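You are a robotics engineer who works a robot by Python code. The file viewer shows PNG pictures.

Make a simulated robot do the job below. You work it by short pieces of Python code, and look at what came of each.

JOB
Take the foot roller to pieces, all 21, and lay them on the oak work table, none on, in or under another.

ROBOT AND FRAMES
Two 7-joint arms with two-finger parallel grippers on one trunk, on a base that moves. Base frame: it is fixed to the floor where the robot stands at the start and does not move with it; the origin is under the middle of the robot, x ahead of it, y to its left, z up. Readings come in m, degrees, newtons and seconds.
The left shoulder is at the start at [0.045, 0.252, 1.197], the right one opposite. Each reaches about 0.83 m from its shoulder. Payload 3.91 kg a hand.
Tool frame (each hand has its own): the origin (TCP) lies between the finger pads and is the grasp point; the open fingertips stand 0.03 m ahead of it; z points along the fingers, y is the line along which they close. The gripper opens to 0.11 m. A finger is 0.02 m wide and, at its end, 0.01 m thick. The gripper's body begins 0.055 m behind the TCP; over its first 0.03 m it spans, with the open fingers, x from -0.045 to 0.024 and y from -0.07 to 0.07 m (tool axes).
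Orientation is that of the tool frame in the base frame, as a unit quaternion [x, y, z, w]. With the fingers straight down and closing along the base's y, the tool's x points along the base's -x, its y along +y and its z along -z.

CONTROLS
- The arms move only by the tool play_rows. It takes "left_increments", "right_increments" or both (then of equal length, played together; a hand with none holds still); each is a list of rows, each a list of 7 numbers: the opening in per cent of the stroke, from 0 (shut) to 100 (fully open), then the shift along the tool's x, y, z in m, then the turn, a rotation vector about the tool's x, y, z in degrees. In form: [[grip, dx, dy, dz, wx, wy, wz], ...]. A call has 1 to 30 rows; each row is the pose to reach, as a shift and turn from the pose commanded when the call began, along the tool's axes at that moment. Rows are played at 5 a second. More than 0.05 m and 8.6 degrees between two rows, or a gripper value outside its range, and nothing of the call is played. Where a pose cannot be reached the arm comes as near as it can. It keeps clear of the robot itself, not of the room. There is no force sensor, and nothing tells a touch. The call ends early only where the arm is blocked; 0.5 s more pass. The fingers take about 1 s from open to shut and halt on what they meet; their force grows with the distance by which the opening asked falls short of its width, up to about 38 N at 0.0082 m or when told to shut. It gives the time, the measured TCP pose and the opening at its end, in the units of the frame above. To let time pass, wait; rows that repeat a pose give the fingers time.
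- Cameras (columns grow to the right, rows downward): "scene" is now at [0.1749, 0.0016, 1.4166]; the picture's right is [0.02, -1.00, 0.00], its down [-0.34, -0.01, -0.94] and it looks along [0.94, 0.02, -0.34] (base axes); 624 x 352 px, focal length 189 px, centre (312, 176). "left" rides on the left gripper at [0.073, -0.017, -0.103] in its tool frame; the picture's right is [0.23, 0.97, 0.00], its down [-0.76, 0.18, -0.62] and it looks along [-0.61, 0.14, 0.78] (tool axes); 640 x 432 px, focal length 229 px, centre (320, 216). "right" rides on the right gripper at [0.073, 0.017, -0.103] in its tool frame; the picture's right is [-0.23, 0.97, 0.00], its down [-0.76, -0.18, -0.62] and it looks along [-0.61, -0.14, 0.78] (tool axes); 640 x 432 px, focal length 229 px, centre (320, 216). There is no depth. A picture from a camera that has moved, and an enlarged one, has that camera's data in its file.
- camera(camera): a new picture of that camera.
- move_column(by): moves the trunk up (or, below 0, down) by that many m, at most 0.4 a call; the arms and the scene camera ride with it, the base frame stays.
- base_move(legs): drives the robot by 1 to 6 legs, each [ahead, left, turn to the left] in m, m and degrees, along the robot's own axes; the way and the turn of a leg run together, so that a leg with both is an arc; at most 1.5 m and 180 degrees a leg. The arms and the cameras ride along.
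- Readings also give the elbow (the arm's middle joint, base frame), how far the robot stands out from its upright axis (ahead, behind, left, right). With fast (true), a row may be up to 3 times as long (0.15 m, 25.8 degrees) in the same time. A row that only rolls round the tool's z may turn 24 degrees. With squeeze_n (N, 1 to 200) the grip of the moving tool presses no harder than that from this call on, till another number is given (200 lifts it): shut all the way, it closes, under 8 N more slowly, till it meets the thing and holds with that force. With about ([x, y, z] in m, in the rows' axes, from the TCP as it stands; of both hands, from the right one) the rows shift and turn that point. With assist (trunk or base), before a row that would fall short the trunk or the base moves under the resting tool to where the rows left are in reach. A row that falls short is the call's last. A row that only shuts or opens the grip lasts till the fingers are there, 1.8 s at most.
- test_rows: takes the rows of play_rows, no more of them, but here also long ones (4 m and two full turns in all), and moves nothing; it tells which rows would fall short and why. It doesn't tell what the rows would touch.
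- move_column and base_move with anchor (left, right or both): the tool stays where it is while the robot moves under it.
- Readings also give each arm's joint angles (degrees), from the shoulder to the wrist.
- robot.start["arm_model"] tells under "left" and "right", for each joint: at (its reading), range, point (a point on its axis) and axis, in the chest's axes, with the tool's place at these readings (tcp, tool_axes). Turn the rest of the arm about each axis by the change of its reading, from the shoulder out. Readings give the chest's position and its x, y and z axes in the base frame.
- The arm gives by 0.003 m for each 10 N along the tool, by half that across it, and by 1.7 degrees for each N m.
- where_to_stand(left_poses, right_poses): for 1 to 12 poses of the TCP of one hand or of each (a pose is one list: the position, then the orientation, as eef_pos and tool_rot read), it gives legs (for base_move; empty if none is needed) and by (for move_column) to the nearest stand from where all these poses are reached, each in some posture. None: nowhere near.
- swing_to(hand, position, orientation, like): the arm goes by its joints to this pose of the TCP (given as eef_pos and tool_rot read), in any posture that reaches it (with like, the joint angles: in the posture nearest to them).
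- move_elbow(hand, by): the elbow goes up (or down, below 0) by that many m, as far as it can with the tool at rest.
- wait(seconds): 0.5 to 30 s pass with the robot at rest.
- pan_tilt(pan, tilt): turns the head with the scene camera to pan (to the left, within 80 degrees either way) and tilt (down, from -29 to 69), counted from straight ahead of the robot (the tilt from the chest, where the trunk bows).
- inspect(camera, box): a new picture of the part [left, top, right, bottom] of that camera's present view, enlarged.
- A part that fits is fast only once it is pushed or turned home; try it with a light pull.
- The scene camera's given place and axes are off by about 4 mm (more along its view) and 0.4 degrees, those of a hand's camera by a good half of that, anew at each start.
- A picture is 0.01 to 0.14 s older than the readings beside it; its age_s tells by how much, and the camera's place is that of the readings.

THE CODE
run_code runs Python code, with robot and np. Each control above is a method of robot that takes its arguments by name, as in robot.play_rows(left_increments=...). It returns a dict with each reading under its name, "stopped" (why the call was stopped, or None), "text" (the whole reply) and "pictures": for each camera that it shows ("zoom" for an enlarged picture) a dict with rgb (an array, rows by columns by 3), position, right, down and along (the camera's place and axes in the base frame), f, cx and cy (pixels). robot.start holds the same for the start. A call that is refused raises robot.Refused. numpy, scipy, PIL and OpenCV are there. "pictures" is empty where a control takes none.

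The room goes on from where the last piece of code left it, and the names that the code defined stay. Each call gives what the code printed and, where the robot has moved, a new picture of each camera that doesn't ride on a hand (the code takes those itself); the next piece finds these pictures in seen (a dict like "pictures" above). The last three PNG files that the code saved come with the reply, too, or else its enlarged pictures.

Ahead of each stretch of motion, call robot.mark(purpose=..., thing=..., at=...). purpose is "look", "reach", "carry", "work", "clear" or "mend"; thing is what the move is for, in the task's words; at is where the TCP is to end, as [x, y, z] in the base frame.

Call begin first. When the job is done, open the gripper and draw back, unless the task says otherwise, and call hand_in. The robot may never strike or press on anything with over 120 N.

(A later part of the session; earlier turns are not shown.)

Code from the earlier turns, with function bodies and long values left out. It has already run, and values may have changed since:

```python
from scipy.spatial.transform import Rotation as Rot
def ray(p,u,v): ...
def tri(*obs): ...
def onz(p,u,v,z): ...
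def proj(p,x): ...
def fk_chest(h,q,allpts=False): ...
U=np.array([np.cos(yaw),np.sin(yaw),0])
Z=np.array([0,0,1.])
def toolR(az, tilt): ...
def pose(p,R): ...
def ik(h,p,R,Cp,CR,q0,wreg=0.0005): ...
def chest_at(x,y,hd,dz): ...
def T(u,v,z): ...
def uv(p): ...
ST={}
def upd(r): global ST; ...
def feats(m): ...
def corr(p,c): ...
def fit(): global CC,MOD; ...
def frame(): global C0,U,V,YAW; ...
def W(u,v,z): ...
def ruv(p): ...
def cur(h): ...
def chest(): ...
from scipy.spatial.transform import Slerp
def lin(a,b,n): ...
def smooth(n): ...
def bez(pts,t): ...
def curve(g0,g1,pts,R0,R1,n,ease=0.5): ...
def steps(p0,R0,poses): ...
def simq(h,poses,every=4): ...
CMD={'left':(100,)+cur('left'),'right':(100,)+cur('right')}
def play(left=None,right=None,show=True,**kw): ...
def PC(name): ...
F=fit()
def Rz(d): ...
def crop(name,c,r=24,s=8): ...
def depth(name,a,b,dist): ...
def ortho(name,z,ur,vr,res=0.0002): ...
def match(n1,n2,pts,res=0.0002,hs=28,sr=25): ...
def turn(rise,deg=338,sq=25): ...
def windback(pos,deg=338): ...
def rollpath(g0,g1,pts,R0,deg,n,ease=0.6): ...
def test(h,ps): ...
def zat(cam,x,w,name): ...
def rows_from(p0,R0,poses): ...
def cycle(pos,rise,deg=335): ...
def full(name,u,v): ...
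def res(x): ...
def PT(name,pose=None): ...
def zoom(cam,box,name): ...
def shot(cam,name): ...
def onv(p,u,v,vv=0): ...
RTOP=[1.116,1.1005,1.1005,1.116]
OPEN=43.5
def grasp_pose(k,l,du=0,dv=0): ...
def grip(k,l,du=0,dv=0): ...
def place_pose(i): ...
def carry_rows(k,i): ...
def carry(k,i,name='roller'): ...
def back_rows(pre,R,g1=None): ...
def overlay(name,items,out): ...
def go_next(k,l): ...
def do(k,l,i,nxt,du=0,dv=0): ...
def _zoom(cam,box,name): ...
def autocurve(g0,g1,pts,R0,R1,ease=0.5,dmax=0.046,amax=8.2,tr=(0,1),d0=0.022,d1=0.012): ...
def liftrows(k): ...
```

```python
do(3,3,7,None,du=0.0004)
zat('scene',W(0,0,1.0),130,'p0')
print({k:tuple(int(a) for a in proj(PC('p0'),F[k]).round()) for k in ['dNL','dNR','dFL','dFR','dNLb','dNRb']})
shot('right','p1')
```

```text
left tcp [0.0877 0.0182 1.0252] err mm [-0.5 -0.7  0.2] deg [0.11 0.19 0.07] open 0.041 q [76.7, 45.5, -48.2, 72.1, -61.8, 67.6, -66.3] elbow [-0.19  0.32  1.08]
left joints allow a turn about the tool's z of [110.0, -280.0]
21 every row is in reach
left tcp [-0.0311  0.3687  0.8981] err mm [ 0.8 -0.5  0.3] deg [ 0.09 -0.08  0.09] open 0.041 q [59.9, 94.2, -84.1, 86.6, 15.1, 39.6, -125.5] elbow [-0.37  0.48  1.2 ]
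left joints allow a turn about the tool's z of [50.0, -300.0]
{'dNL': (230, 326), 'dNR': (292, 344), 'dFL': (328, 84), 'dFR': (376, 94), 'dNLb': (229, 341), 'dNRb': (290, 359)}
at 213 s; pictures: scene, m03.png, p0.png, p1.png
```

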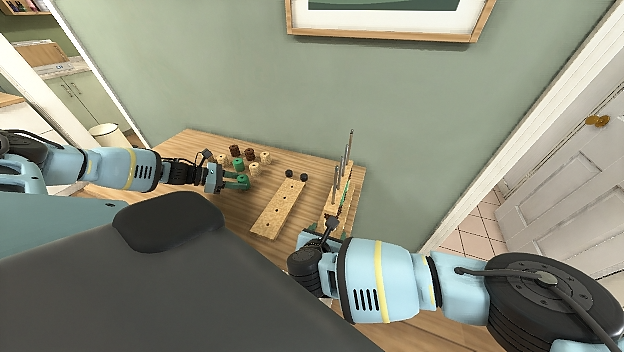

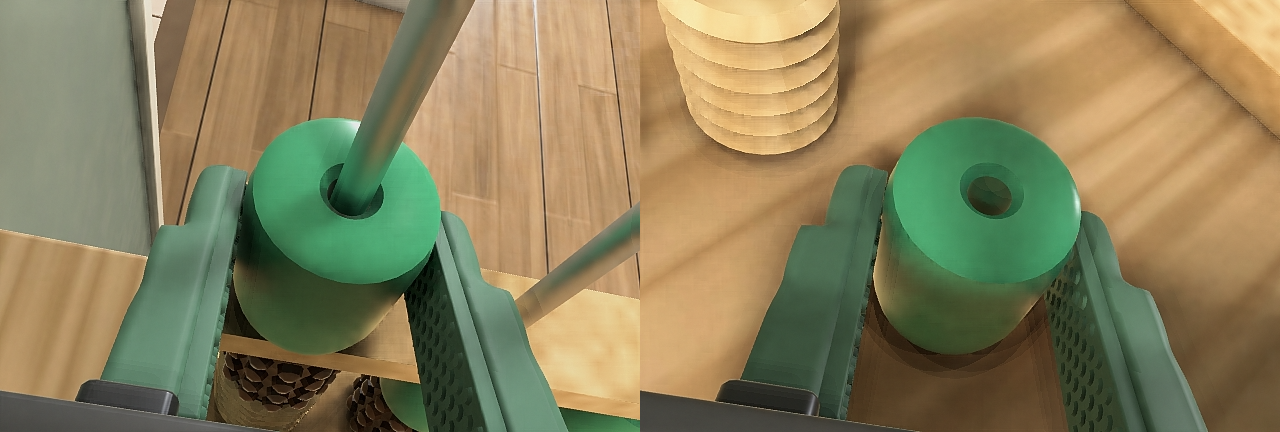

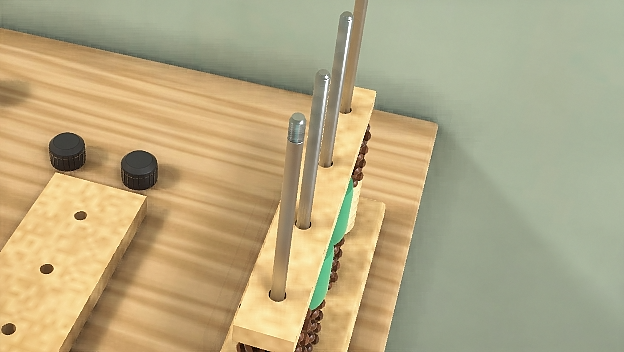

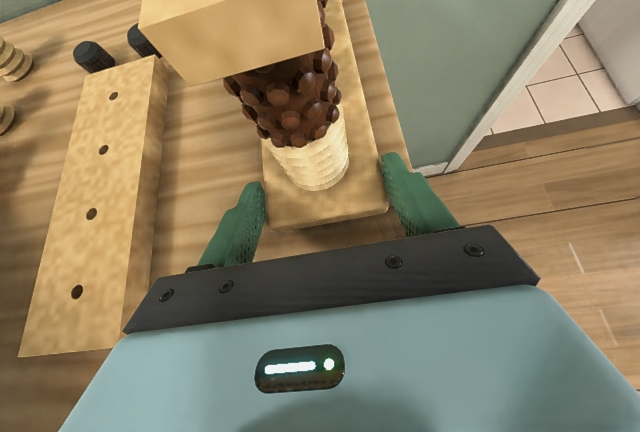

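```python
Rd=toolR(YAW,28);gd=W(-0.074,-0.0002,0.999);pre=gd-Rd[:,2]*0.08
a=CMD['left'];z0=a[2][:,2];s=a[1]-z0*0.012+Z*0.012
pl=[(53,a[1],a[2]),(53,s,a[2])]+autocurve(53,48,[s,s+Z*0.13-z0*0.03,W(-0.15,0.22,1.08),W(-0.16,0.05,1.06),pre],a[2],Rd,tr=(0.05,0.9),dmax=0.03)
b=CMD['right'];zr=b[2][:,2];s2=b[1]-zr*0.045;Rr=toolR(YAW+35,35);rest=W(-0.17,-0.23,0.96)
pr=[(100,b[1],b[2]),(100,b[1]-zr*0.018,b[2]),(100,s2,b[2])]+autocurve(100,100,[s2,s2-zr*0.04,W(-0.2,-0.12,0.96),rest],b[2],Rr)
print(len(pl),len(pr));pr+=[pr[-1]]*(len(pl)-len(pr))
print(np.array([ruv(p[1]) for p in pl]).round(3).T);print(np.array([ruv(p[1]) for p in pr]).round(3).T)
simq('left',pl+[(0,gd,Rd),(0,gd+Z*0.16,Rd)],5);simq('right',pr,5)
ext=[(48,gd,Rd),(48,gd+Z*0.16,Rd)]
print(robot.test_rows(left_increments=rows_from(a[1],a[2],pl+ext),right_increments=rows_from(b[1],b[2],pr+[pr[-1]]*2))['text'])
```

```text
19 11
[[-0.032 -0.039 -0.043 -0.051 -0.061 -0.072 -0.084 -0.095 -0.105 -0.115 -0.123 -0.131 -0.137 -0.143 -0.147 -0.149 -0.15  -0.148 -0.145]
 [ 0.369  0.377  0.379  0.373  0.361  0.342  0.319  0.294  0.268  0.24   0.212  0.184  0.155  0.126  0.096  0.067  0.038  0.014 -0.   ]
 [ 0.898  0.915  0.941  0.969  0.994  1.014  1.029  1.04   1.048  1.054  1.058  1.06   1.06   1.059  1.057  1.054  1.048  1.042  1.037]]
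[[-0.122 -0.137 -0.159 -0.175 -0.184 -0.188 -0.188 -0.184 -0.179 -0.174 -0.17  -0.17  -0.17  -0.17  -0.17  -0.17  -0.17  -0.17  -0.17 ]
 [ 0.001  0.001  0.001 -0.012 -0.041 -0.081 -0.124 -0.163 -0.193 -0.216 -0.23  -0.23  -0.23  -0.23  -0.23  -0.23  -0.23  -0.23  -0.23 ]
 [ 0.891  0.902  0.917  0.93   0.94   0.948  0.954  0.958  0.959  0.96   0.96   0.96   0.96   0.96   0.96   0.96   0.96   0.96   0.96 ]]
   4 [  62.  111.  -80.  107.   16.   29. -118.] 0.0 elbow [-0.43  0.49  1.27] wrist [-0.18  0.47  1.08] tcp [-0.06  0.36  0.99]
   9 [  96.  119.  -95.  144.   38.  -18. -132.] 0.0055 elbow [-0.5   0.49  1.23] wrist [-0.26  0.32  1.14] tcp [-0.11  0.24  1.05]
   14 [ 142.   52. -133.  144.   38.  -79.  -71.] 0.0942 elbow [-0.2   0.35  1.3 ] wrist [-0.22  0.07  1.17] tcp [-0.15  0.1   1.06]
   19 [ 131.   26. -137.  137.   27.  -95.  -41.] 0.0001 elbow [-0.14  0.21  1.29] wrist [-0.24 -0.    1.09] tcp [-0.07 -0.    1.  ]
   20 [ 154.   35. -124.  141.   52.  -88.  -58.] 0.0001 elbow [-0.2   0.27  1.39] wrist [-0.24 -0.    1.25] tcp [-0.07 -0.    1.16]
   4 [ 105.   -5. -115.  118. -161.   87.  111.] 0.0 elbow [-0.25 -0.35  1.16] wrist [-0.34 -0.08  1.05] tcp [-0.18 -0.04  0.94]
   9 [  68.   43.  -72.  134. -155.   56.   42.] 0.0 elbow [-0.44 -0.58  1.03] wrist [-0.3  -0.3   1.07] tcp [-0.17 -0.22  0.96]
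   14 [  69.   46.  -73.  133. -151.   52.   40.] 0.0 elbow [-0.45 -0.59  1.04] wrist [-0.3  -0.32  1.07] tcp [-0.17 -0.23  0.96]
   18 [  69.   46.  -73.  133. -151.   52.   40.] 0.0 elbow [-0.45 -0.59  1.04] wrist [-0.3  -0.32  1.07] tcp [-0.17 -0.23  0.96]
left hand would fall short: row 10, 11, 12, 13, 14, 15, 16, 17, 18, 19, 20, 21 (row 10: joint 4 at its end (1 is at the shoulder); short by 0.006 m and 1.0 degrees; another posture of the arm reaches the last pose; with assist the robot looks for a place from which the rows are in reach)
right hand would fall short: row 7, 8, 9, 10, 11, 12, 13, 14, 15, 16, 17, 18, 19, 20, 21 (row 7: joint 5 at its end (1 is at the shoulder); short by 0.022 m and 3.0 degrees; another posture of the arm reaches the last pose; with assist the robot looks for a place from which the rows are in reach)
at 213 s; pictures: scene
```

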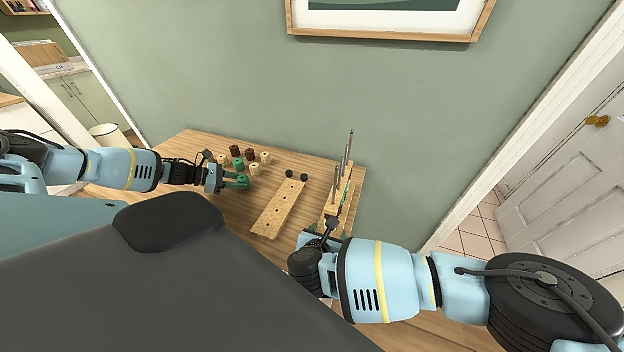

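```python
b=CMD['right']
for tilt,vv,uu,hh in [(30,0.09,-0.11,0),(30,0.09,-0.14,0),(30,0.09,-0.09,0),(30,0.085,-0.11,2)]:
    Rd=toolR(YAW,tilt);gd=W(-0.077,0.0005,1.0);tg=W(uu,vv,0.887);Rt=toolR(YAW+hh,tilt)
    ps=[(100,b[1],b[2]),(100,W(-0.125,0.0005,0.95),b[2]),(60,W(-0.11,0.0005,1.01),Rd),(50,gd,Rd),(0,gd+Z*0.08,Rd),(0,gd+Z*0.16,Rd),(0,W(uu,vv,1.16),Rt),(0,W(uu,vv,1.0),Rt),(0,tg,Rt),(45,tg+Z*0.05,Rt)]
    print(tilt,vv,uu,hh,test('right',ps))
simq('right',ps,1)
```

```text
30 0.09 -0.11 0 right hand would fall short: row 7, 8, 9, 10 (row 7: the arm would meet the robot's body; short by 0.08 m and 0.0 degrees; no clear posture reaches the last pose from here; it does with the base 0.0 m ahead and 0.1 to the left; it does with the tool turned by [14.0, -4.0, 26.0] degrees about the base axes; with assist the robot looks for a place from which the rows are in reach)
30 0.09 -0.14 0 right hand would fall short: row 7, 8, 9, 10 (row 7: the arm would meet the robot's body; short by 0.092 m and 0.0 degrees; no clear posture reaches the last pose from here; it does with the base 0.0 m ahead and 0.1 to the left; it does with the tool turned by [14.0, -4.0, 26.0] degrees about the base axes; with assist the robot looks for a place from which the rows are in reach)
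30 0.09 -0.09 0 right hand would fall short: row 7, 8, 9, 10 (row 7: the arm would meet the robot's body; short by 0.076 m and 0.0 degrees; no clear posture reaches the last pose from here; it does with the base 0.0 m ahead and 0.1 to the left; it does with the tool turned by [14.0, -4.0, 26.0] degrees about the base axes; with assist the robot looks for a place from which the rows are in reach)
30 0.085 -0.11 2 right hand would fall short: row 7, 8, 9, 10 (row 7: the arm would meet the robot's body; short by 0.073 m and 2.0 degrees; no clear posture reaches the last pose from here; it does with the base 0.071 m ahead and 0.071 to the left; it does with the tool turned by [15.0, -3.0, 26.0] degrees about the base axes; with assist the robot looks for a place from which the rows are in reach)
   0 [  97.  -16. -115.   92. -159.   85.  112.] 0.0 elbow [-0.26 -0.29  1.11] wrist [-0.28  0.    1.  ] tcp [-0.12  0.    0.89]
   1 [ 102.  -15. -109.   98. -153.   90.  109.] 0.0 elbow [-0.25 -0.29  1.15] wrist [-0.28  0.    1.06] tcp [-0.13  0.    0.95]
   2 [ 108.  -14. -105.  100. -153.   92.  107.] 0.0 elbow [-0.25 -0.3   1.18] wrist [-0.27  0.    1.1 ] tcp [-0.11  0.    1.01]
   3 [ 107.  -14. -106.   93. -154.   86.  105.] 0.0 elbow [-0.25 -0.3   1.17] wrist [-0.24  0.    1.09] tcp [-0.08  0.    1.  ]
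   4 [ 114.  -13.  -97.   96. -146.   89.   99.] 0.0001 elbow [-0.25 -0.3   1.22] wrist [-0.24  0.    1.17] tcp [-0.08  0.    1.08]
   5 [ 121.  -12.  -89.   95. -139.   92.   93.] 0.0001 elbow [-0.25 -0.31  1.26] wrist [-0.24  0.    1.25] tcp [-0.08  0.    1.16]
   6 [ 136.  -23.  -97.   88. -124.   82.  105.] 0.0281 elbow [-0.26 -0.25  1.26] wrist [-0.26  0.06  1.26] tcp [-0.11  0.09  1.16]
   7 [  94.  -23.  -97.   87. -164.   90.   94.] 0.0116 elbow [-0.27 -0.24  1.11] wrist [-0.27  0.06  1.1 ] tcp [-0.11  0.09  1.  ]
   8 [  90.  -23. -111.   80. -164.   79.  104.] 0.0251 elbow [-0.28 -0.24  1.09] wrist [-0.27  0.05  1.  ] tcp [-0.11  0.09  0.89]
   9 [  92.  -23. -105.   83. -164.   84.  100.] 0.0169 elbow [-0.27 -0.24  1.1 ] wrist [-0.27  0.06  1.04] tcp [-0.11  0.09  0.94]
at 213 s; pictures: scene
```

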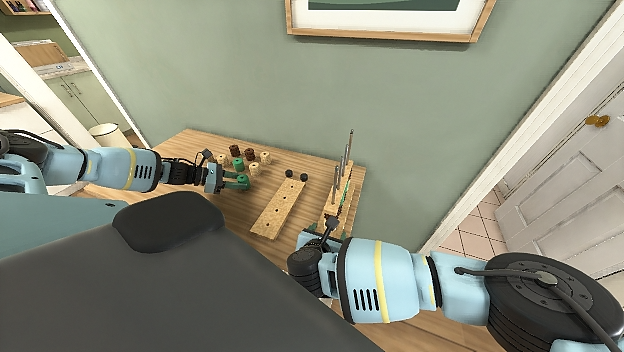

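```python
Rd=toolR(YAW,28);gd=W(-0.073,-0.0002,0.999);pre=W(-0.071,-0.0002,1.15)
a=CMD['left'];z0=a[2][:,2];s=a[1]-z0*0.012+Z*0.012
pl=[(53,a[1],a[2]),(53,s,a[2])]+autocurve(53,50,[s,s+Z*0.15-z0*0.02,W(0.03,0.2,1.17),W(-0.01,0.06,1.17),pre],a[2],Rd,tr=(0.1,0.95),dmax=0.04)
tgd=W(-0.07,0.283,0.886)
car=autocurve(0,0,[gd+Z*0.155,W(-0.04,0.04,1.19),W(0.03,0.2,1.19),W(-0.05,0.283,1.08),tgd+Z*0.02],Rd,Rd)
print(len(pl));print(np.array([ruv(p[1]) for p in pl]).round(3).T)
allp=pl+[(50,gd+Z*0.07,Rd),(50,gd,Rd),(0,gd+Z*0.07,Rd),(0,gd+Z*0.155,Rd)]+car+[(0,tgd,Rd)]
simq('left',allp,3)
print(test('left',pl+[(50,gd+Z*0.07,Rd)]))
b=CMD['right'];zr=b[2][:,2];s2=b[1]-zr*0.045
for hh,tl,rest in [(0,35,(-0.12,-0.25,0.97)),(0,60,(-0.17,-0.25,0.97)),(-20,60,(-0.17,-0.25,0.97)),(20,65,(-0.2,-0.25,0.97)),(-30,80,(-0.22,-0.26,0.97))]:
    Rr=toolR(YAW+hh,tl)
    pr=[(100,b[1],b[2]),(100,b[1]-zr*0.018,b[2]),(100,s2,b[2])]+autocurve(100,100,[s2,s2-zr*0.04,W(-0.2,-0.12,0.96),W(*rest)],b[2],Rr)
    print(hh,tl,len(pr),test('right',pr));simq('right',pr,20)
```

```text
17
[[-0.032 -0.039 -0.04  -0.039 -0.035 -0.029 -0.023 -0.017 -0.013 -0.011 -0.01  -0.013 -0.02  -0.032 -0.047 -0.061 -0.071]
 [ 0.369  0.377  0.377  0.371  0.356  0.335  0.308  0.277  0.244  0.209  0.172  0.134  0.096  0.059  0.03   0.011 -0.   ]
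 [ 0.898  0.915  0.942  0.976  1.011  1.043  1.071  1.094  1.114  1.13   1.143  1.152  1.158  1.159  1.157  1.153  1.15 ]]
   2 [  60.  100.  -81.   91.   11.   40. -120.] 0.0 elbow [-0.39  0.49  1.22] wrist [-0.15  0.51  1.03] tcp [-0.04  0.38  0.94]
   5 [  58.  111.  -66.  109.    5.   24. -100.] 0.0001 elbow [-0.42  0.48  1.28] wrist [-0.15  0.45  1.13] tcp [-0.03  0.33  1.04]
   8 [ 38. 119. -37. 127.   8.  -4. -81.] 0.0001 elbow [-0.4   0.46  1.34] wrist [-0.16  0.33  1.2 ] tcp [-0.01  0.24  1.11]
   11 [ 11. 129.   1. 138.  25. -36. -70.] 0.0001 elbow [-0.33  0.4   1.4 ] wrist [-0.17  0.18  1.24] tcp [-0.01  0.13  1.15]
   14 [-10. 147.  35. 140.  46. -68. -55.] 0.0 elbow [-0.25  0.28  1.43] wrist [-0.21  0.04  1.25] tcp [-0.05  0.03  1.16]
   17 [-43. 147.  53. 141.  36. -95. -51.] 0.0 elbow [-0.16  0.25  1.32] wrist [-0.24 -0.    1.16] tcp [-0.07 -0.    1.07]
   20 [-38. 140.  68. 141.  48. -96. -65.] 0.0002 elbow [-0.18  0.29  1.33] wrist [-0.24 -0.    1.24] tcp [-0.07 -0.    1.15]
   23 [-33. 119.  63. 141.  44. -85. -83.] 0.0 elbow [-0.23  0.39  1.3 ] wrist [-0.2   0.09  1.26] tcp [-0.03  0.09  1.17]
   26 [ -33.   91.   55.  142.   33.  -70. -102.] 0.0 elbow [-0.34  0.47  1.2 ] wrist [-0.19  0.2   1.21] tcp [-0.02  0.2   1.12]
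   29 [ -42.   73.   44.  140.   11.  -54. -105.] 0.0 elbow [-0.43  0.49  1.14] wrist [-0.22  0.27  1.1 ] tcp [-0.05  0.27  1.01]
   32 [-38.  72.  22. 133. -12. -47. -90.] 0.0 elbow [-0.44  0.49  1.12] wrist [-0.24  0.28  1.01] tcp [-0.07  0.28  0.92]
   34 [-30.  72.   9. 128. -20. -46. -84.] 0.0 elbow [-0.43  0.48  1.11] wrist [-0.24  0.28  0.98] tcp [-0.07  0.28  0.89]
every row is in reach
0 35 12 every row is in reach
   11 [ 114.   27. -118.  128. -162.   75.  108.] 0.0 elbow [-0.32 -0.53  1.21] wrist [-0.28 -0.25  1.08] tcp [-0.12 -0.25  0.97]
0 60 12 every row is in reach
   11 [ 109.   32. -102.  129. -129.   78.   89.] 0.0 elbow [-0.33 -0.55  1.19] wrist [-0.27 -0.25  1.13] tcp [-0.17 -0.25  0.97]
-20 60 12 every row is in reach
   11 [ 103.   26.  -95.  126. -129.   95.  105.] 0.0 elbow [-0.31 -0.52  1.16] wrist [-0.26 -0.22  1.13] tcp [-0.17 -0.25  0.97]
20 65 11 every row is in reach
   10 [ 116.   37. -107.  132. -120.   66.   69.] 0.0 elbow [-0.35 -0.57  1.22] wrist [-0.28 -0.28  1.14] tcp [-0.2  -0.25  0.97]
-30 80 12 every row is in reach
   11 [  95.   30.  -82.  126. -110.  100.  108.] 0.0 elbow [-0.34 -0.54  1.12] wrist [-0.25 -0.24  1.16] tcp [-0.22 -0.26  0.97]
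at 213 s; pictures: scene
```

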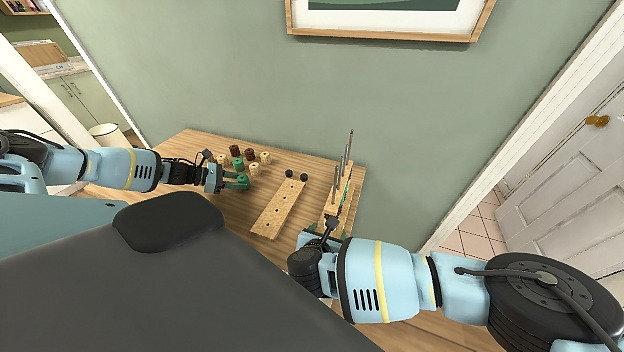

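```python
pre=W(-0.071,-0.0002,1.157)
pl=[(53,a[1],a[2]),(53,s,a[2])]+autocurve(53,50,[s,s+Z*0.15-z0*0.02,W(0.03,0.2,1.18),W(-0.01,0.06,1.18),pre],a[2],Rd,tr=(0.1,0.95),dmax=0.04)
Rr=toolR(YAW,60)
pr=[(100,b[1],b[2]),(100,b[1]-zr*0.018,b[2]),(100,s2,b[2])]+autocurve(100,100,[s2,s2-zr*0.04,W(-0.2,-0.12,0.96),W(-0.17,-0.25,0.97)],b[2],Rr)
pr+=[pr[-1]]*(len(pl)-len(pr))
g,R=grasp_pose(0,2)
seq=pl[1::2]+[pl[-1],(50,gd,Rd),(0,gd+Z*0.155,Rd)]+car[1::2]+[(0,tgd,Rd),(50,tgd+Z*0.07+U*0.02,toolR(YAW-15,28)),(50,W(-0.07,0.2,1.02),toolR(YAW-55,28)),(50,g-R[:,2]*0.045,R)]
print(len(seq),robot.test_rows(left_increments=rows_from(a[1],a[2],seq),right_increments=rows_from(b[1],b[2],(pr[1::2]+[pr[-1]]*30)[:len(seq)]))['text'])
print(robot.test_rows(left_increments=rows_from(a[1],a[2],pl),right_increments=rows_from(b[1],b[2],pr))['text'])
```

```text
21 left hand would fall short: row 20, 21 (row 20: joint 1, 7 at its end (1 is at the shoulder); short by 0.046 m and 18.0 degrees; another posture of the arm reaches the last pose; with assist the robot looks for a place from which the rows are in reach)
every row is in reach
at 213 s; pictures: scene
```

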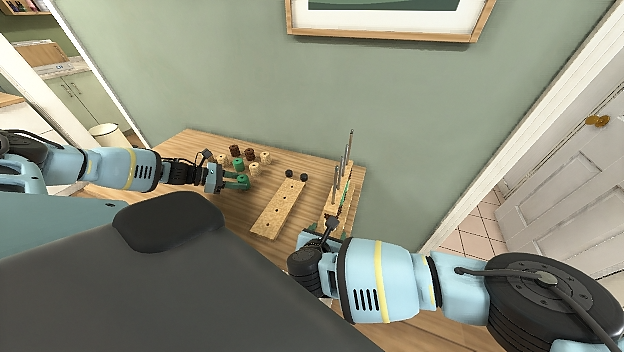

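```python
def try_way(ctrl,tr,mid_h=None,show=True):
    pl=[(53,a[1],a[2]),(53,s,a[2])]+autocurve(53,50,[s]+ctrl+[pre],a[2],Rd,tr=tr,dmax=0.045)
    seq=pl[1::2]+[pl[-1],(50,gd,Rd),(0,gd+Z*0.155,Rd)]+car[1::2]+[(0,tgd,Rd),(50,tgd+Z*0.07+U*0.03,toolR(YAW-15,28)),(50,W(-0.03,0.17,1.02),toolR(YAW-55,28)),(50,g-R[:,2]*0.045,R)]
    print(len(pl),robot.test_rows(left_increments=rows_from(a[1],a[2],seq),right_increments=rows_from(b[1],b[2],(pr[1::2]+[pr[-1]]*30)[:len(seq)]))['text'])
    if show:simq('left',pl+seq[len(pl[1::2]):],3)
    return pl
pl1=try_way([s+Z*0.10-z0*0.0,W(0.05,0.2,1.05),W(0.08,0.08,1.2),W(-0.01,0.03,1.18)],(0.45,1.0))
```

```text
17 left hand would fall short: row 20, 21 (row 20: joint 1, 7 at its end (1 is at the shoulder); short by 0.046 m and 15.0 degrees; another posture of the arm reaches the last pose; with assist the robot looks for a place from which the rows are in reach)
   2 [  60.  100.  -81.   91.   11.   40. -120.] 0.0 elbow [-0.39  0.49  1.22] wrist [-0.14  0.5   1.03] tcp [-0.04  0.37  0.94]
   5 [ 56. 102. -61. 104.  -7.  28. -93.] 0.0001 elbow [-0.39  0.49  1.24] wrist [-0.11  0.43  1.11] tcp [-0.    0.3   1.02]
   8 [ 25.  98. -14. 112. -48.  22. -43.] 0.0001 elbow [-0.35  0.48  1.24] wrist [-0.08  0.33  1.18] tcp [0.03 0.2  1.09]
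   11 [  3. 147.  -2. 128. -22. -21. -20.] 0.0 elbow [-0.3   0.31  1.45] wrist [-0.12  0.18  1.24] tcp [0.02 0.09 1.15]
   14 [ -8. 147.  34. 139.  45. -61. -58.] 0.0 elbow [-0.26  0.28  1.44] wrist [-0.21  0.04  1.26] tcp [-0.04  0.02  1.17]
   17 [-23. 147.  52. 140.  52. -84. -56.] 0.0 elbow [-0.21  0.27  1.4 ] wrist [-0.24 -0.    1.25] tcp [-0.07 -0.    1.16]
   20 [-34. 128.  65. 140.  46. -89. -75.] 0.0001 elbow [-0.21  0.35  1.32] wrist [-0.21  0.05  1.26] tcp [-0.05  0.05  1.17]
   23 [ -38.   77.   48.  141.   20.  -59. -107.] 0.0 elbow [-0.41  0.49  1.15] wrist [-0.21  0.25  1.14] tcp [-0.04  0.25  1.05]
   26 [-30.  72.   9. 128. -20. -47. -84.] 0.0001 elbow [-0.43  0.48  1.11] wrist [-0.24  0.28  0.98] tcp [-0.07  0.28  0.89]
   29 [ -28.  137.    1.  115.   51.   41. -154.] 0.0 elbow [-0.2   0.33  1.34] wrist [-0.09  0.23  1.07] tcp [-0.09  0.06  0.98]
at 213 s; pictures: scene
```

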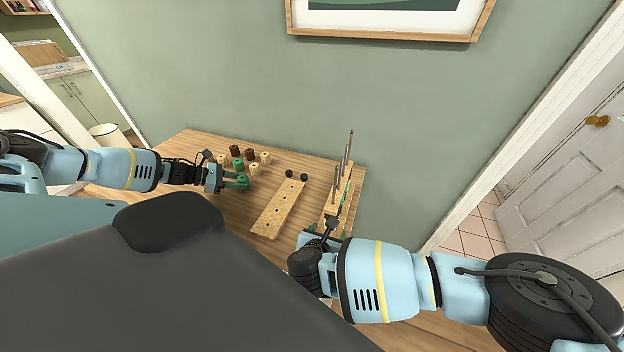

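```python
def swivel(h,q,p,R,dz):
    q=np.array(q,float);q,e,pts=ik(h,p,R,*chest(),q);z0=pts[3][2]
    for it in range(400):
        x,Rt,pp,axs=fk_chest(h,q,True);J=np.vstack([np.cross(axs,x-pp).T,0.2*axs.T]);n=np.linalg.svd(J)[2][-1]
        z1=(chest()[1]@fk_chest(h,q+n,True)[2][3])[2]-(chest()[1]@pp[3])[2]
        q,e,pts=ik(h,p,R,*chest(),q+n*np.sign(z1*dz))
        if abs(pts[3][2]-z0)>abs(dz):break
    return q
def simq0(h,poses,q,every=3):
    for i,(g_,p,R_) in enumerate(poses):
        q,e,pts=ik(h,p,R_,*chest(),q)
        if i%every==every-1 or i==len(poses)-1:print('  ',i,np.round(q),round(e,4),'elbow',ruv(pts[3]).round(2),'tcp',ruv(p).round(2))
tgd=W(-0.025,0.283,0.886)
car=autocurve(0,0,[gd+Z*0.155,W(-0.04,0.04,1.19),W(0.04,0.2,1.19),W(0.0,0.283,1.05),tgd+Z*0.02],Rd,Rd)
tail=[(50,gd+Z*0.08,Rd),(50,gd,Rd),(0,gd+Z*0.08,Rd),(0,gd+Z*0.155,Rd)]+car+[(0,tgd,Rd)]+autocurve(45,45,[tgd,tgd+Z*0.1,W(-0.06,0.18,1.04),g-R[:,2]*0.045],Rd,R)
for dz in (-0.08,-0.14):
    q=swivel('left',ST['left_joint angles'],a[1],a[2],dz);print(dz,q.round())
    simq0('left',pl1+tail,q,4)
```

```text
-0.08 [ 133.   99. -147.   87.   -7.   39. -110.]
   3 [ 122.  104. -124.   95.  -25.   39.  -89.] 0.0 elbow [-0.42  0.49  1.17] tcp [-0.03  0.36  0.97]
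   7 [ 114.   95. -101.  110.  -53.   29.  -46.] 0.0001 elbow [-0.37  0.49  1.19] tcp [0.02 0.23 1.07]
   11 [ 119.   77.  -92.  128. -127.   46.   51.] 0.0 elbow [-0.28  0.44  1.21] tcp [0.02 0.09 1.15]
   15 [ 122.   48.  -90.  140. -140.  101.   97.] 0.0 elbow [-0.16  0.32  1.25] tcp [-0.06  0.01  1.16]
   19 [ 118.   42. -106.  141. -150.  105.  112.] 0.0 elbow [-0.15  0.29  1.23] tcp [-0.07 -0.    1.08]
   23 [ 129.   63.  -97.  140. -139.   91.   91.] 0.0 elbow [-0.22  0.39  1.25] tcp [-0.03  0.08  1.17]
   27 [ 120.   90. -106.  136. -154.   62.   78.] 0.0 elbow [-0.34  0.48  1.19] tcp [0.   0.23 1.09]
   31 [ 144.  104. -147.  127. -164.   42.   73.] 0.0281 elbow [-0.41  0.49  1.14] tcp [-0.02  0.28  0.94]
   35 [ 140.  106. -147.  123. -164.   29.   66.] 0.0317 elbow [-0.42  0.49  1.14] tcp [-0.03  0.28  0.91]
   39 [  71.  101.  -81.  124. -121.    0.   20.] 0.0001 elbow [-0.39  0.49  1.22] tcp [-0.04  0.23  0.99]
   43 [  -8.  115.   -8.  120. -148.  -25.   46.] 0.0 elbow [-0.29  0.43  1.3 ] tcp [-0.07  0.13  1.  ]
   46 [ -30.  124.   12.  115. -151.  -32.   44.] 0.0 elbow [-0.23  0.38  1.3 ] tcp [-0.09  0.06  0.98]
-0.14 [ 133.   99. -147.   87.   -7.   39. -110.]
   3 [ 122.  104. -124.   95.  -25.   39.  -89.] 0.0 elbow [-0.42  0.49  1.17] tcp [-0.03  0.36  0.97]
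   7 [ 114.   95. -101.  110.  -53.   29.  -46.] 0.0001 elbow [-0.37  0.49  1.19] tcp [0.02 0.23 1.07]
   11 [ 119.   77.  -92.  128. -127.   46.   51.] 0.0 elbow [-0.28  0.44  1.21] tcp [0.02 0.09 1.15]
   15 [ 122.   48.  -90.  140. -140.  101.   97.] 0.0 elbow [-0.16  0.32  1.25] tcp [-0.06  0.01  1.16]
   19 [ 118.   42. -106.  141. -150.  105.  112.] 0.0 elbow [-0.15  0.29  1.23] tcp [-0.07 -0.    1.08]
   23 [ 129.   63.  -97.  140. -139.   91.   91.] 0.0 elbow [-0.22  0.39  1.25] tcp [-0.03  0.08  1.17]
   27 [ 120.   90. -106.  136. -154.   62.   78.] 0.0 elbow [-0.34  0.48  1.19] tcp [0.   0.23 1.09]
   31 [ 144.  104. -147.  127. -164.   42.   73.] 0.0281 elbow [-0.41  0.49  1.14] tcp [-0.02  0.28  0.94]
   35 [ 140.  106. -147.  123. -164.   29.   66.] 0.0317 elbow [-0.42  0.49  1.14] tcp [-0.03  0.28  0.91]
   39 [  71.  101.  -81.  124. -121.    0.   20.] 0.0001 elbow [-0.39  0.49  1.22] tcp [-0.04  0.23  0.99]
   43 [  -8.  115.   -8.  120. -148.  -25.   46.] 0.0 elbow [-0.29  0.43  1.3 ] tcp [-0.07  0.13  1.  ]
   46 [ -30.  124.   12.  115. -151.  -32.   44.] 0.0 elbow [-0.23  0.38  1.3 ] tcp [-0.09  0.06  0.98]
at 213 s; pictures: none, as the robot has not moved
```

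```python
def simc(h,poses,q,c,every=3,quiet=False):
    worst=0
    for i,(g_,p,R_) in enumerate(poses):
        q,e,pts=ik(h,p,R_,*c,q);worst=max(worst,e)
        if not quiet and (i%every==every-1 or i==len(poses)-1):print('  ',i,np.round(q),round(e,4),'elbow',ruv(pts[3]).round(2),'tcp',ruv(p).round(2))
    return q,worst,ruv(pts[3])
BK=0.08
q=np.array(ST['left_joint angles']);cp,cr=chest()
for d in np.linspace(0,BK,9):q,e,pts=ik('left',a[1],a[2],cp-U*d,cr,q)
print(q.round(),ruv(pts[3]))
c2=(cp-U*BK,cr)
pre=gd-Rd[:,2]*0.08
pl=[(53,s,a[2])]+autocurve(53,50,[s,s+Z*0.10,W(-0.08,0.2,1.03),W(-0.17,0.06,1.05),pre],a[2],Rd,tr=(0.1,0.95))
q1,w,_=simc('left',pl+[(0,gd,Rd),(0,gd+Z*0.08,Rd),(0,gd+Z*0.155,Rd)],q,c2)
tgd=W(-0.05,0.283,0.886)
car=autocurve(0,0,[gd+Z*0.155,W(-0.06,0.04,1.19),W(-0.02,0.2,1.17),W(-0.04,0.283,1.03),tgd+Z*0.02],Rd,Rd)
q2,w,_=simc('left',car+[(0,tgd,Rd)]+autocurve(45,45,[tgd,tgd+Z*0.1,W(-0.06,0.18,1.04),g-R[:,2]*0.045],Rd,R),q1,c2)
for k in range(4):
    gg,RR_=grasp_pose(k,1);print(k,simc('left',[(0,gg,RR_)],np.array([85,55,-80,80,-40,50,-70.]),c2,quiet=True))
```

```text
[  65.   83.  -79.   70.   -0.   44. -110.] [-0.399   0.4636  1.151 ]
   2 [ 70.  93. -77.  87.  -7.  34. -97.] 0.0001 elbow [-0.44  0.48  1.19] tcp [-0.05  0.35  0.97]
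   5 [ 29. 105. -38. 124. -18. -12. -68.] 0.0 elbow [-0.44  0.47  1.27] tcp [-0.08  0.24  1.02]
   8 [-26. 115.  22. 144.   6. -61. -70.] 0.0011 elbow [-0.34  0.42  1.28] tcp [-0.13  0.11  1.04]
   11 [-52. 141.  55. 141.  26. -97. -56.] 0.0 elbow [-0.23  0.28  1.27] tcp [-0.15  0.01  1.04]
   14 [-47. 140.  58. 128.  33. -84. -66.] 0.0001 elbow [-0.24  0.28  1.29] tcp [-0.07 -0.    1.08]
   15 [-38. 139.  63. 127.  44. -84. -73.] 0.0001 elbow [-0.26  0.3   1.33] tcp [-0.07 -0.    1.15]
   2 [-33. 120.  58. 130.  41. -75. -86.] 0.0 elbow [-0.31  0.39  1.3 ] tcp [-0.05  0.1   1.16]
   5 [-36.  99.  50. 128.  28. -60. -97.] 0.0 elbow [-0.38  0.46  1.22] tcp [-0.04  0.21  1.09]
   8 [-47.  93.  41. 121.   5. -46. -85.] 0.0001 elbow [-0.41  0.47  1.19] tcp [-0.04  0.27  0.98]
   11 [-58.  99.  37. 115. -13. -46. -64.] 0.0 elbow [-0.38  0.46  1.19] tcp [-0.05  0.28  0.91]
   14 [-49.  90.  37. 114. -12. -24. -80.] 0.0 elbow [-0.43  0.48  1.18] tcp [-0.05  0.27  0.93]
   17 [ -66.   88.   63.  114.   72.   -7. -172.] 0.0109 elbow [-0.43  0.48  1.19] tcp [-0.06  0.23  0.99]
   20 [ -20.  130.   -8.  106.   60.   38. -147.] 0.0 elbow [-0.32  0.37  1.34] tcp [-0.07  0.15  1.01]
   23 [ -34.  141.    3.   98.   51.   50. -144.] 0.0 elbow [-0.26  0.31  1.33] tcp [-0.08  0.07  0.99]
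   24 [ -36.  143.    4.   97.   50.   51. -144.] 0.0 elbow [-0.25  0.29  1.32] tcp [-0.09  0.06  0.98]
0 (array([ 77.2356,  59.4847, -78.4392,  91.7092, -41.4814,  40.8111, -82.2392]), np.float64(0.00012591031807879339), array([-0.3049,  0.3827,  1.0979]))
1 (array([ 79.9774,  51.7869, -76.7939,  75.6794, -39.6717,  49.5365, -85.5963]), np.float64(3.543302612922687e-05), array([-0.2783,  0.3465,  1.0895]))
2 (array([ 83.5421,  41.5297, -75.428 ,  54.2257, -38.5235,  60.2436, -90.6224]), np.float64(6.549646600565457e-05), array([-0.2488,  0.2928,  1.0854]))
3 (array([ 88.9983,  25.302 , -73.462 ,  20.    , -38.9037,  75.0463, -99.7537]), np.float64(0.009291810550508295), array([-0.2151,  0.1587,  1.1014]))
at 213 s; pictures: none, as the robot has not moved
```

```python
def swivelc(h,q,p,R,dz,c):
    q,e,pts=ik(h,p,R,*c,np.array(q,float));z0=pts[3][2]
    for it in range(400):
        x,Rt,pp,axs=fk_chest(h,q,True);J=np.vstack([np.cross(axs,x-pp).T,0.2*axs.T]);n=np.linalg.svd(J)[2][-1]
        z1=(c[1]@fk_chest(h,q+n,True)[2][3])[2]-(c[1]@pp[3])[2]
        q,e,pts=ik(h,p,R,*c,q+n*np.sign(z1*dz))
        if abs(pts[3][2]-z0)>abs(dz):break
    return q
for BK in (0.06,):
  q=np.array(ST['left_joint angles'])
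  for d in np.linspace(0,BK,9):q,e,pts=ik('left',a[1],a[2],cp-U*d,cr,q)
  c2=(cp-U*BK,cr);print(q.round())
  for dz in (-0.08,-0.15):
    q0=swivelc('left',q,a[1],a[2],dz,c2);print('BK',BK,dz,q0.round())
    q1,w,_=simc('left',pl+[(0,gd,Rd),(0,gd+Z*0.08,Rd),(0,gd+Z*0.155,Rd)],q0,c2)
    q2,w,_=simc('left',car+[(0,tgd,Rd)]+autocurve(45,45,[tgd,tgd+Z*0.1,W(-0.06,0.18,1.04),g-R[:,2]*0.045],Rd,R),q1,c2,4)
```

```text
[  63.   86.  -80.   75.    3.   42. -113.]
BK 0.06 -0.08 [  7.  70.   1.  75. -39.  48. -87.]
   2 [-24.  75.  32.  91. -40.  39. -75.] 0.0002 elbow [-0.46  0.48  1.13] tcp [-0.05  0.35  0.97]
   5 [ -53.   76.   58.  127. -129.   21.   30.] 0.0 elbow [-0.48  0.49  1.17] tcp [-0.08  0.24  1.02]
   8 [ -66.  101.   69.  144. -164.   63.   87.] 0.0202 elbow [-0.35  0.45  1.19] tcp [-0.13  0.11  1.04]
   11 [ -66.  137.   69.  144. -159.  106.  115.] 0.0002 elbow [-0.21  0.3   1.21] tcp [-0.15  0.01  1.04]
   14 [ -57.  137.   69.  131. -150.   92.  109.] 0.0001 elbow [-0.21  0.3   1.25] tcp [-0.07 -0.    1.08]
   15 [ -48.  136.   75.  131. -139.   93.  102.] 0.0001 elbow [-0.23  0.31  1.29] tcp [-0.07 -0.    1.15]
   3 [ -46.  108.   71.  134. -144.   76.   85.] 0.0 elbow [-0.32  0.43  1.24] tcp [-0.04  0.14  1.14]
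   7 [  -2.   81.    9.  128. -164.   53.   75.] 0.0001 elbow [-0.42  0.48  1.14] tcp [-0.04  0.26  1.02]
   11 [   4.   35.   16.  118. -164.   48.   25.] 0.0001 elbow [-0.51  0.36  0.93] tcp [-0.05  0.28  0.91]
   15 [  -5.   57.   20.  117. -126.   34.    6.] 0.0001 elbow [-0.49  0.45  1.03] tcp [-0.05  0.26  0.96]
   19 [  5.  77.   6. 112. -67.  32. -44.] 0.0 elbow [-0.42  0.47  1.12] tcp [-0.06  0.18  1.  ]
   23 [ 44.  59. -23. 103. -67.  60. -58.] 0.0 elbow [-0.35  0.41  1.04] tcp [-0.08  0.07  0.99]
   24 [ 46.  56. -25. 102. -68.  62. -60.] 0.0 elbow [-0.34  0.4   1.03] tcp [-0.09  0.06  0.98]
BK 0.06 -0.15 [ 13.  55.  18.  75. -67.  62. -75.]
   2 [  0.  59.  29.  91. -69.  55. -59.] 0.0001 elbow [-0.47  0.45  1.04] tcp [-0.05  0.35  0.97]
   5 [ -15.   63.   33.  127. -118.   37.    8.] 0.0 elbow [-0.5   0.47  1.07] tcp [-0.08  0.24  1.02]
   8 [  30.   64.  -19.  144. -162.   70.   58.] 0.0195 elbow [-0.39  0.43  1.05] tcp [-0.13  0.11  1.04]
   11 [ 143.   24. -142.  144. -147.   91.  144.] 0.0 elbow [-0.22  0.21  1.35] tcp [-0.15  0.01  1.04]
   14 [ 150.   27. -141.  131. -142.   76.  132.] 0.0002 elbow [-0.24  0.23  1.38] tcp [-0.07 -0.    1.08]
   15 [ 161.   29. -138.  131. -130.   71.  123.] 0.0001 elbow [-0.28  0.25  1.42] tcp [-0.07 -0.    1.15]
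   3 [ 166.   62. -147.  134. -143.   66.   99.] 0.0 elbow [-0.33  0.41  1.33] tcp [-0.04  0.14  1.14]
   7 [ 150.   92. -147.  128. -164.   51.   82.] 0.0043 elbow [-0.41  0.48  1.18] tcp [-0.04  0.26  1.02]
   11 [ 137.   90. -147.  118. -164.   38.   84.] 0.0436 elbow [-0.41  0.48  1.18] tcp [-0.05  0.28  0.91]
   15 [ 141.   98. -146.  117. -164.   15.   64.] 0.0001 elbow [-0.45  0.49  1.16] tcp [-0.05  0.26  0.96]
   19 [ 104.   90. -103.  112.  -42.   20.  -62.] 0.0001 elbow [-0.41  0.48  1.19] tcp [-0.06  0.18  1.  ]
   23 [ 102.   73. -101.  103.  -30.   38.  -83.] 0.0 elbow [-0.32  0.43  1.17] tcp [-0.08  0.07  0.99]
   24 [ 101.   70. -101.  102.  -30.   40.  -85.] 0.0 elbow [-0.31  0.42  1.17] tcp [-0.09  0.06  0.98]
at 213 s; pictures: none, as the robot has not moved
```

```python
Rd=toolR(YAW,30);gd=W(-0.078,0.0008,0.9995)
b=CMD['right'];a=CMD['left']
pr=[(100,b[1],b[2])]+autocurve(100,52,[b[1],b[1]+Z*0.09-U*0.01,W(-0.125,0.0008,1.025),gd-Rd[:,2]*0.02],b[2],Rd,dmax=0.025,d0=0.012)
# keep the fingers wide until they are above the rollers
pr=[(100 if p[2]<0.97 else max(52,100-(i-4)*16),p,R_) for i,(g_,p,R_) in enumerate(pr)]
print(np.array([[p[0]/1000]+list(ruv(p[1])) for p in pr]).round(3).T)
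hov=W(0.03,0.19,1.02);Rhov=toolR(YAW-75,28)
pl=[(53,a[1],a[2]),(53,s,a[2])]+autocurve(53,OPEN,[s,s+Z*0.06,W(0.01,0.26,1.0),hov],a[2],Rhov,tr=(0.15,1))
print(np.array([ruv(p[1]) for p in pl]).round(3).T);simq('left',pl,2)
n=max(len(pl),len(pr));pl+=[pl[-1]]*(n-len(pl));pr+=[pr[-1]]*(n-len(pr))
ext=[(50,gd,Rd),(0,gd+Z*0.15,Rd),(0,W(-0.11,-0.01,1.10),Rd),(0,W(-0.11,-0.01,0.887),Rd),(40,W(-0.13,-0.01,0.96),Rd)]
print(robot.test_rows(left_increments=rows_from(a[1],a[2],pl+[pl[-1]]*5),right_increments=rows_from(b[1],b[2],pr+ext))['text'])
```

```text
[[ 0.1    0.1    0.1    0.1    0.1    0.084  0.068  0.052]
 [-0.122 -0.124 -0.125 -0.126 -0.126 -0.122 -0.109 -0.095]
 [ 0.001  0.001  0.001  0.001  0.001  0.001  0.001  0.001]
 [ 0.891  0.906  0.928  0.951  0.973  0.996  1.012  1.01 ]]
[[-0.032 -0.039 -0.036 -0.028 -0.016 -0.002  0.01   0.02   0.026  0.03 ]
 [ 0.369  0.377  0.371  0.351  0.319  0.283  0.25   0.223  0.203  0.19 ]
 [ 0.898  0.915  0.938  0.96   0.978  0.993  1.003  1.011  1.016  1.02 ]]
   1 [  60.   97.  -84.   89.   14.   41. -124.] 0.0 elbow [-0.38  0.49  1.21] wrist [-0.15  0.51  1.  ] tcp [-0.04  0.38  0.92]
   3 [  60.   99.  -75.   93.    3.   41. -112.] 0.0 elbow [-0.38  0.49  1.22] wrist [-0.13  0.49  1.05] tcp [-0.03  0.35  0.96]
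   5 [ 60.  94. -63.  94. -16.  43. -95.] 0.0 elbow [-0.36  0.48  1.2 ] wrist [-0.08  0.43  1.08] tcp [-0.    0.28  0.99]
   7 [ 64.  85. -57.  93. -31.  47. -81.] 0.0 elbow [-0.32  0.47  1.17] wrist [-0.04  0.38  1.1 ] tcp [0.02 0.22 1.01]
   9 [ 68.  79. -56.  92. -38.  51. -76.] 0.0 elbow [-0.3   0.46  1.15] wrist [-0.01  0.35  1.11] tcp [0.03 0.19 1.02]
every row is in reach
at 213 s; pictures: scene
```

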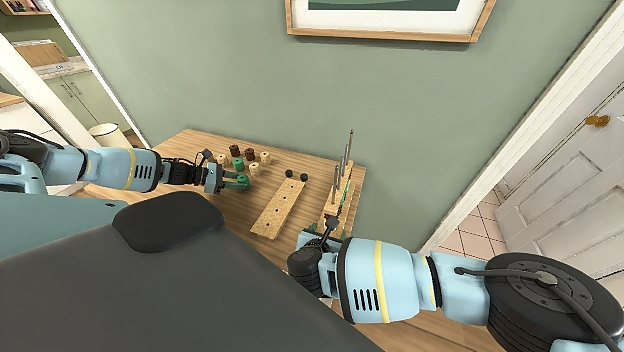

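```python
pl=[(53,a[1],a[2]),(53,s,a[2])]+autocurve(53,OPEN,[s,s+Z*0.09,W(0.01,0.26,1.01),hov],a[2],Rhov,tr=(0.15,1))
n=max(len(pl),len(pr));pl+=[pl[-1]]*(n-len(pl));pr+=[pr[-1]]*(n-len(pr))
robot.mark(purpose='reach',thing='divider of the foot roller',at=[float(x) for x in pr[-1][1]])
r=play(pl,pr)
shot('right','q0');zat('scene',W(-0.06,0,1.02),110,'q1');shot('left','q2')
```

```text
left tcp [0.0298 0.1896 1.0203] err mm [-0.2 -0.4  0.3] deg [0.24 0.14 0.28] open 0.0481 q [65.5, 78.7, -53.4, 91.5, -39.0, 51.5, -74.9] elbow [-0.3   0.46  1.15]
right tcp [-0.0963 -0.0014  1.0087] err mm [-0.9 -2.2 -0.8] deg [-0.17  0.22 -0.15] open 0.0569 q [107.3, -14.0, -104.7, 97.0, -153.1, 89.5, 105.3] elbow [-0.25 -0.3   1.18]
left joints allow a turn about the tool's z of [100.0, -250.0]
right joints allow a turn about the tool's z of [80.0, -20.0]
at 217 s; pictures: scene, q0.png, q1.png, q2.png
```

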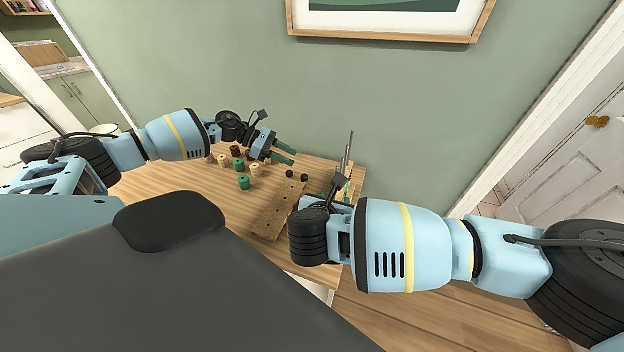

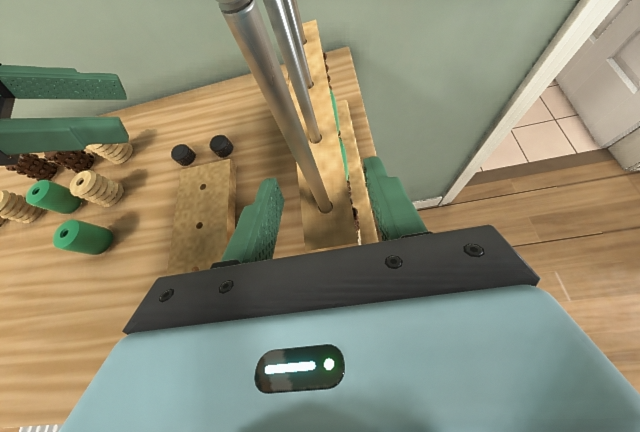

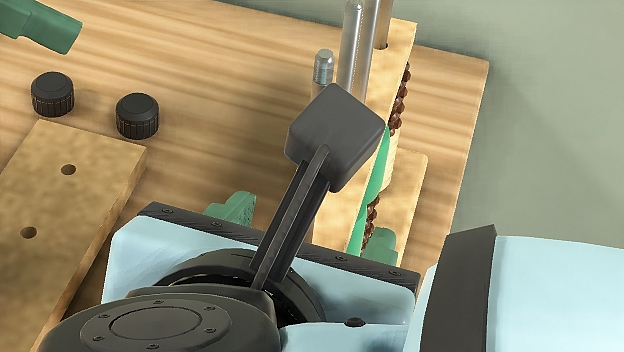

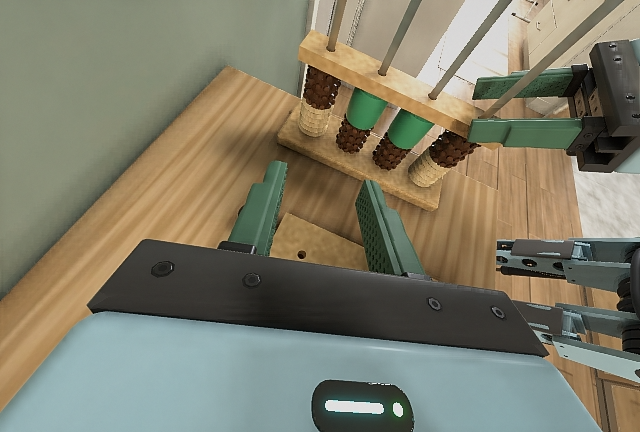

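```python
zoom('left',[410,55,590,185],'q3');zoom('right',[245,130,425,260],'q4')
c=PT('q3')
print({k:tuple(int(a) for a in proj(c,F[k]).round()) for k in ['dNL','dNLb','dNR']})
p,R_=CMD['right'][1:]
for nm,t in dict(upper=(0.01,-0.0285,0.03),lower=(-0.01,-0.0285,0.03),lowout=(-0.01,-0.038,0.03)).items():
    x=p+R_@np.array(t);print(nm,ruv(x),proj(c,x).round())
```

```text
{'dNL': (334, 289), 'dNLb': (295, 317), 'dNR': (335, 216)}
upper [-0.0643  0.0293  1.0032] [230. 209.]
lower [-0.0743  0.0293  0.9858] [213. 267.]
lowout [-0.0743  0.0388  0.9858] [211. 289.]
at 217 s; pictures: q3.png, q4.png
```

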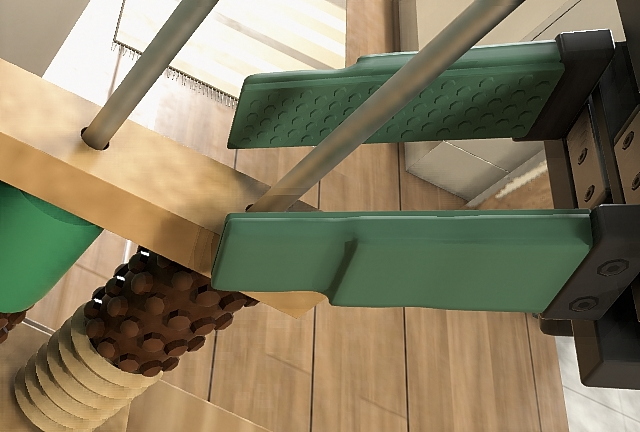

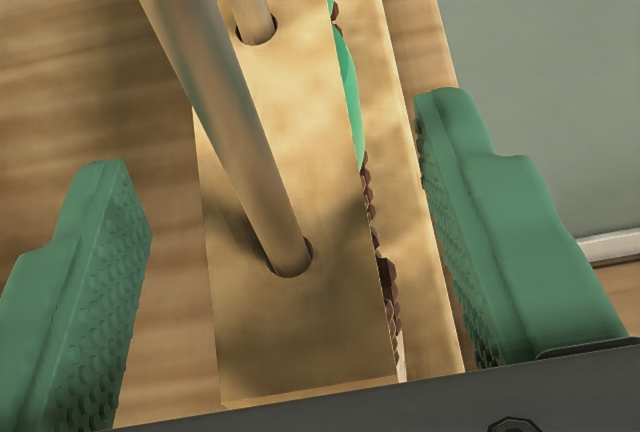

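```python
gd=W(-0.077,0.0008,1.000)
robot.mark(purpose='reach',thing='divider of the foot roller',at=[float(x) for x in gd])
r=play(right=[(44,gd-Rd[:,2]*0.008,Rd),(40,gd,Rd),(0,gd,Rd)],squeeze_n=28)
zoom('left',[270,10,570,215],'q5')
if 0.03<ST['right_opening']<0.037:
    robot.mark(purpose='work',thing='slide the divider up off the rods',at=[float(x) for x in gd+Z*0.155])
    r=play(right=[(0,gd+Z*d,Rd) for d in (0.006,0.016,0.03)])
    zoom('left',[270,10,570,215],'q6');zoom('right',[225,0,425,260],'q7')
```

```text
right tcp [-0.077  -0.0008  0.9997] err mm [-0.  -1.6 -0.3] deg [-0.33  0.24 -0.11] open 0.0334 q [106.2, -14.3, -105.5, 93.0, -154.0, 86.1, 104.1] elbow [-0.26 -0.3   1.18]
right joints allow a turn about the tool's z of [80.0, -20.0]
right tcp [-0.0774 -0.0004  1.0285] err mm [-0.4 -1.2 -1.5] deg [-0.21 -0.04 -0.15] open 0.0332 q [108.7, -13.7, -102.3, 94.6, -151.8, 87.6, 102.2] elbow [-0.25 -0.3   1.19]
right joints allow a turn about the tool's z of [80.0, -30.0]
at 219 s; pictures: scene, q5.png, q6.png, q7.png
```

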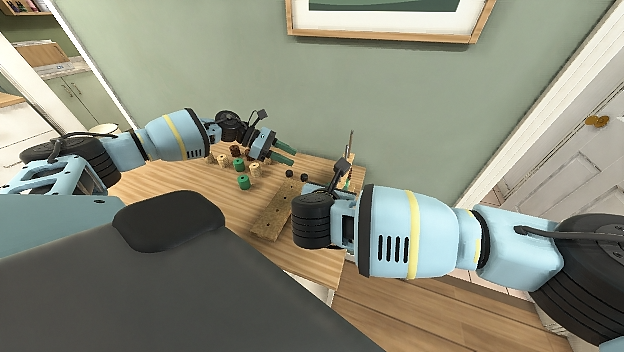

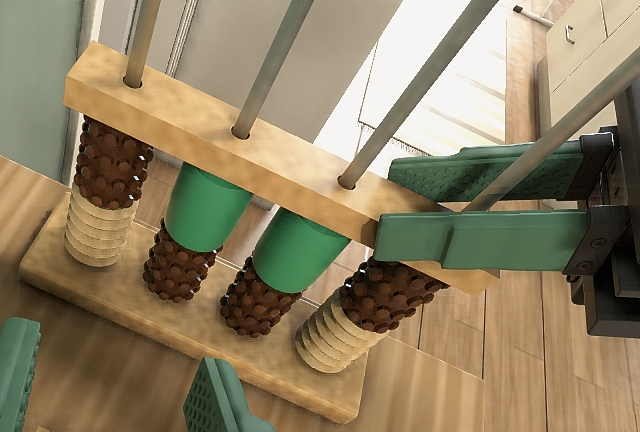

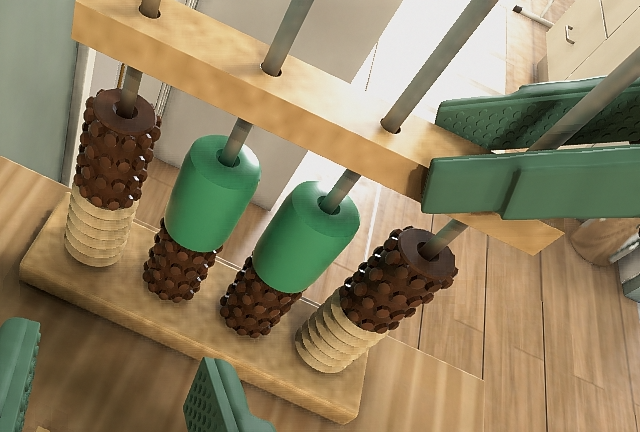

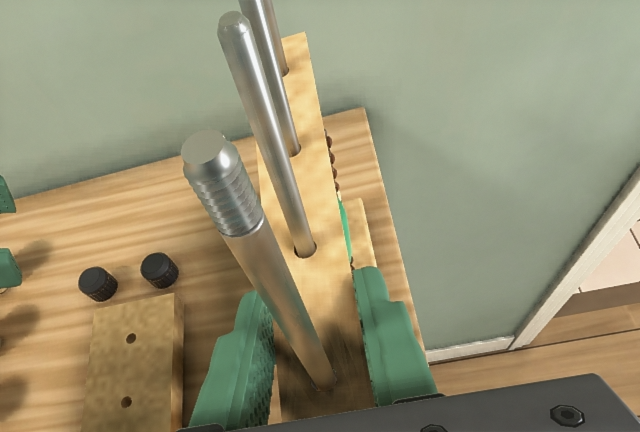

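```python
r=play(right=[(0,gd+Z*d,Rd) for d in (0.045,0.068,0.092,0.116,0.14,0.155,0.163)])
zoom('left',[270,10,570,215],'q6');shot('right','q7')
```

```text
right tcp [-0.0774 -0.0012  1.1618] err mm [-0.4 -2.  -1.2] deg [-0.13 -0.2  -0.1 ] open 0.0332 q [120.1, -12.3, -88.0, 95.1, -139.8, 92.0, 92.4] elbow [-0.25 -0.31  1.26]
right joints allow a turn about the tool's z of [100.0, -40.0]
at 221 s; pictures: scene, q6.png, q7.png
```

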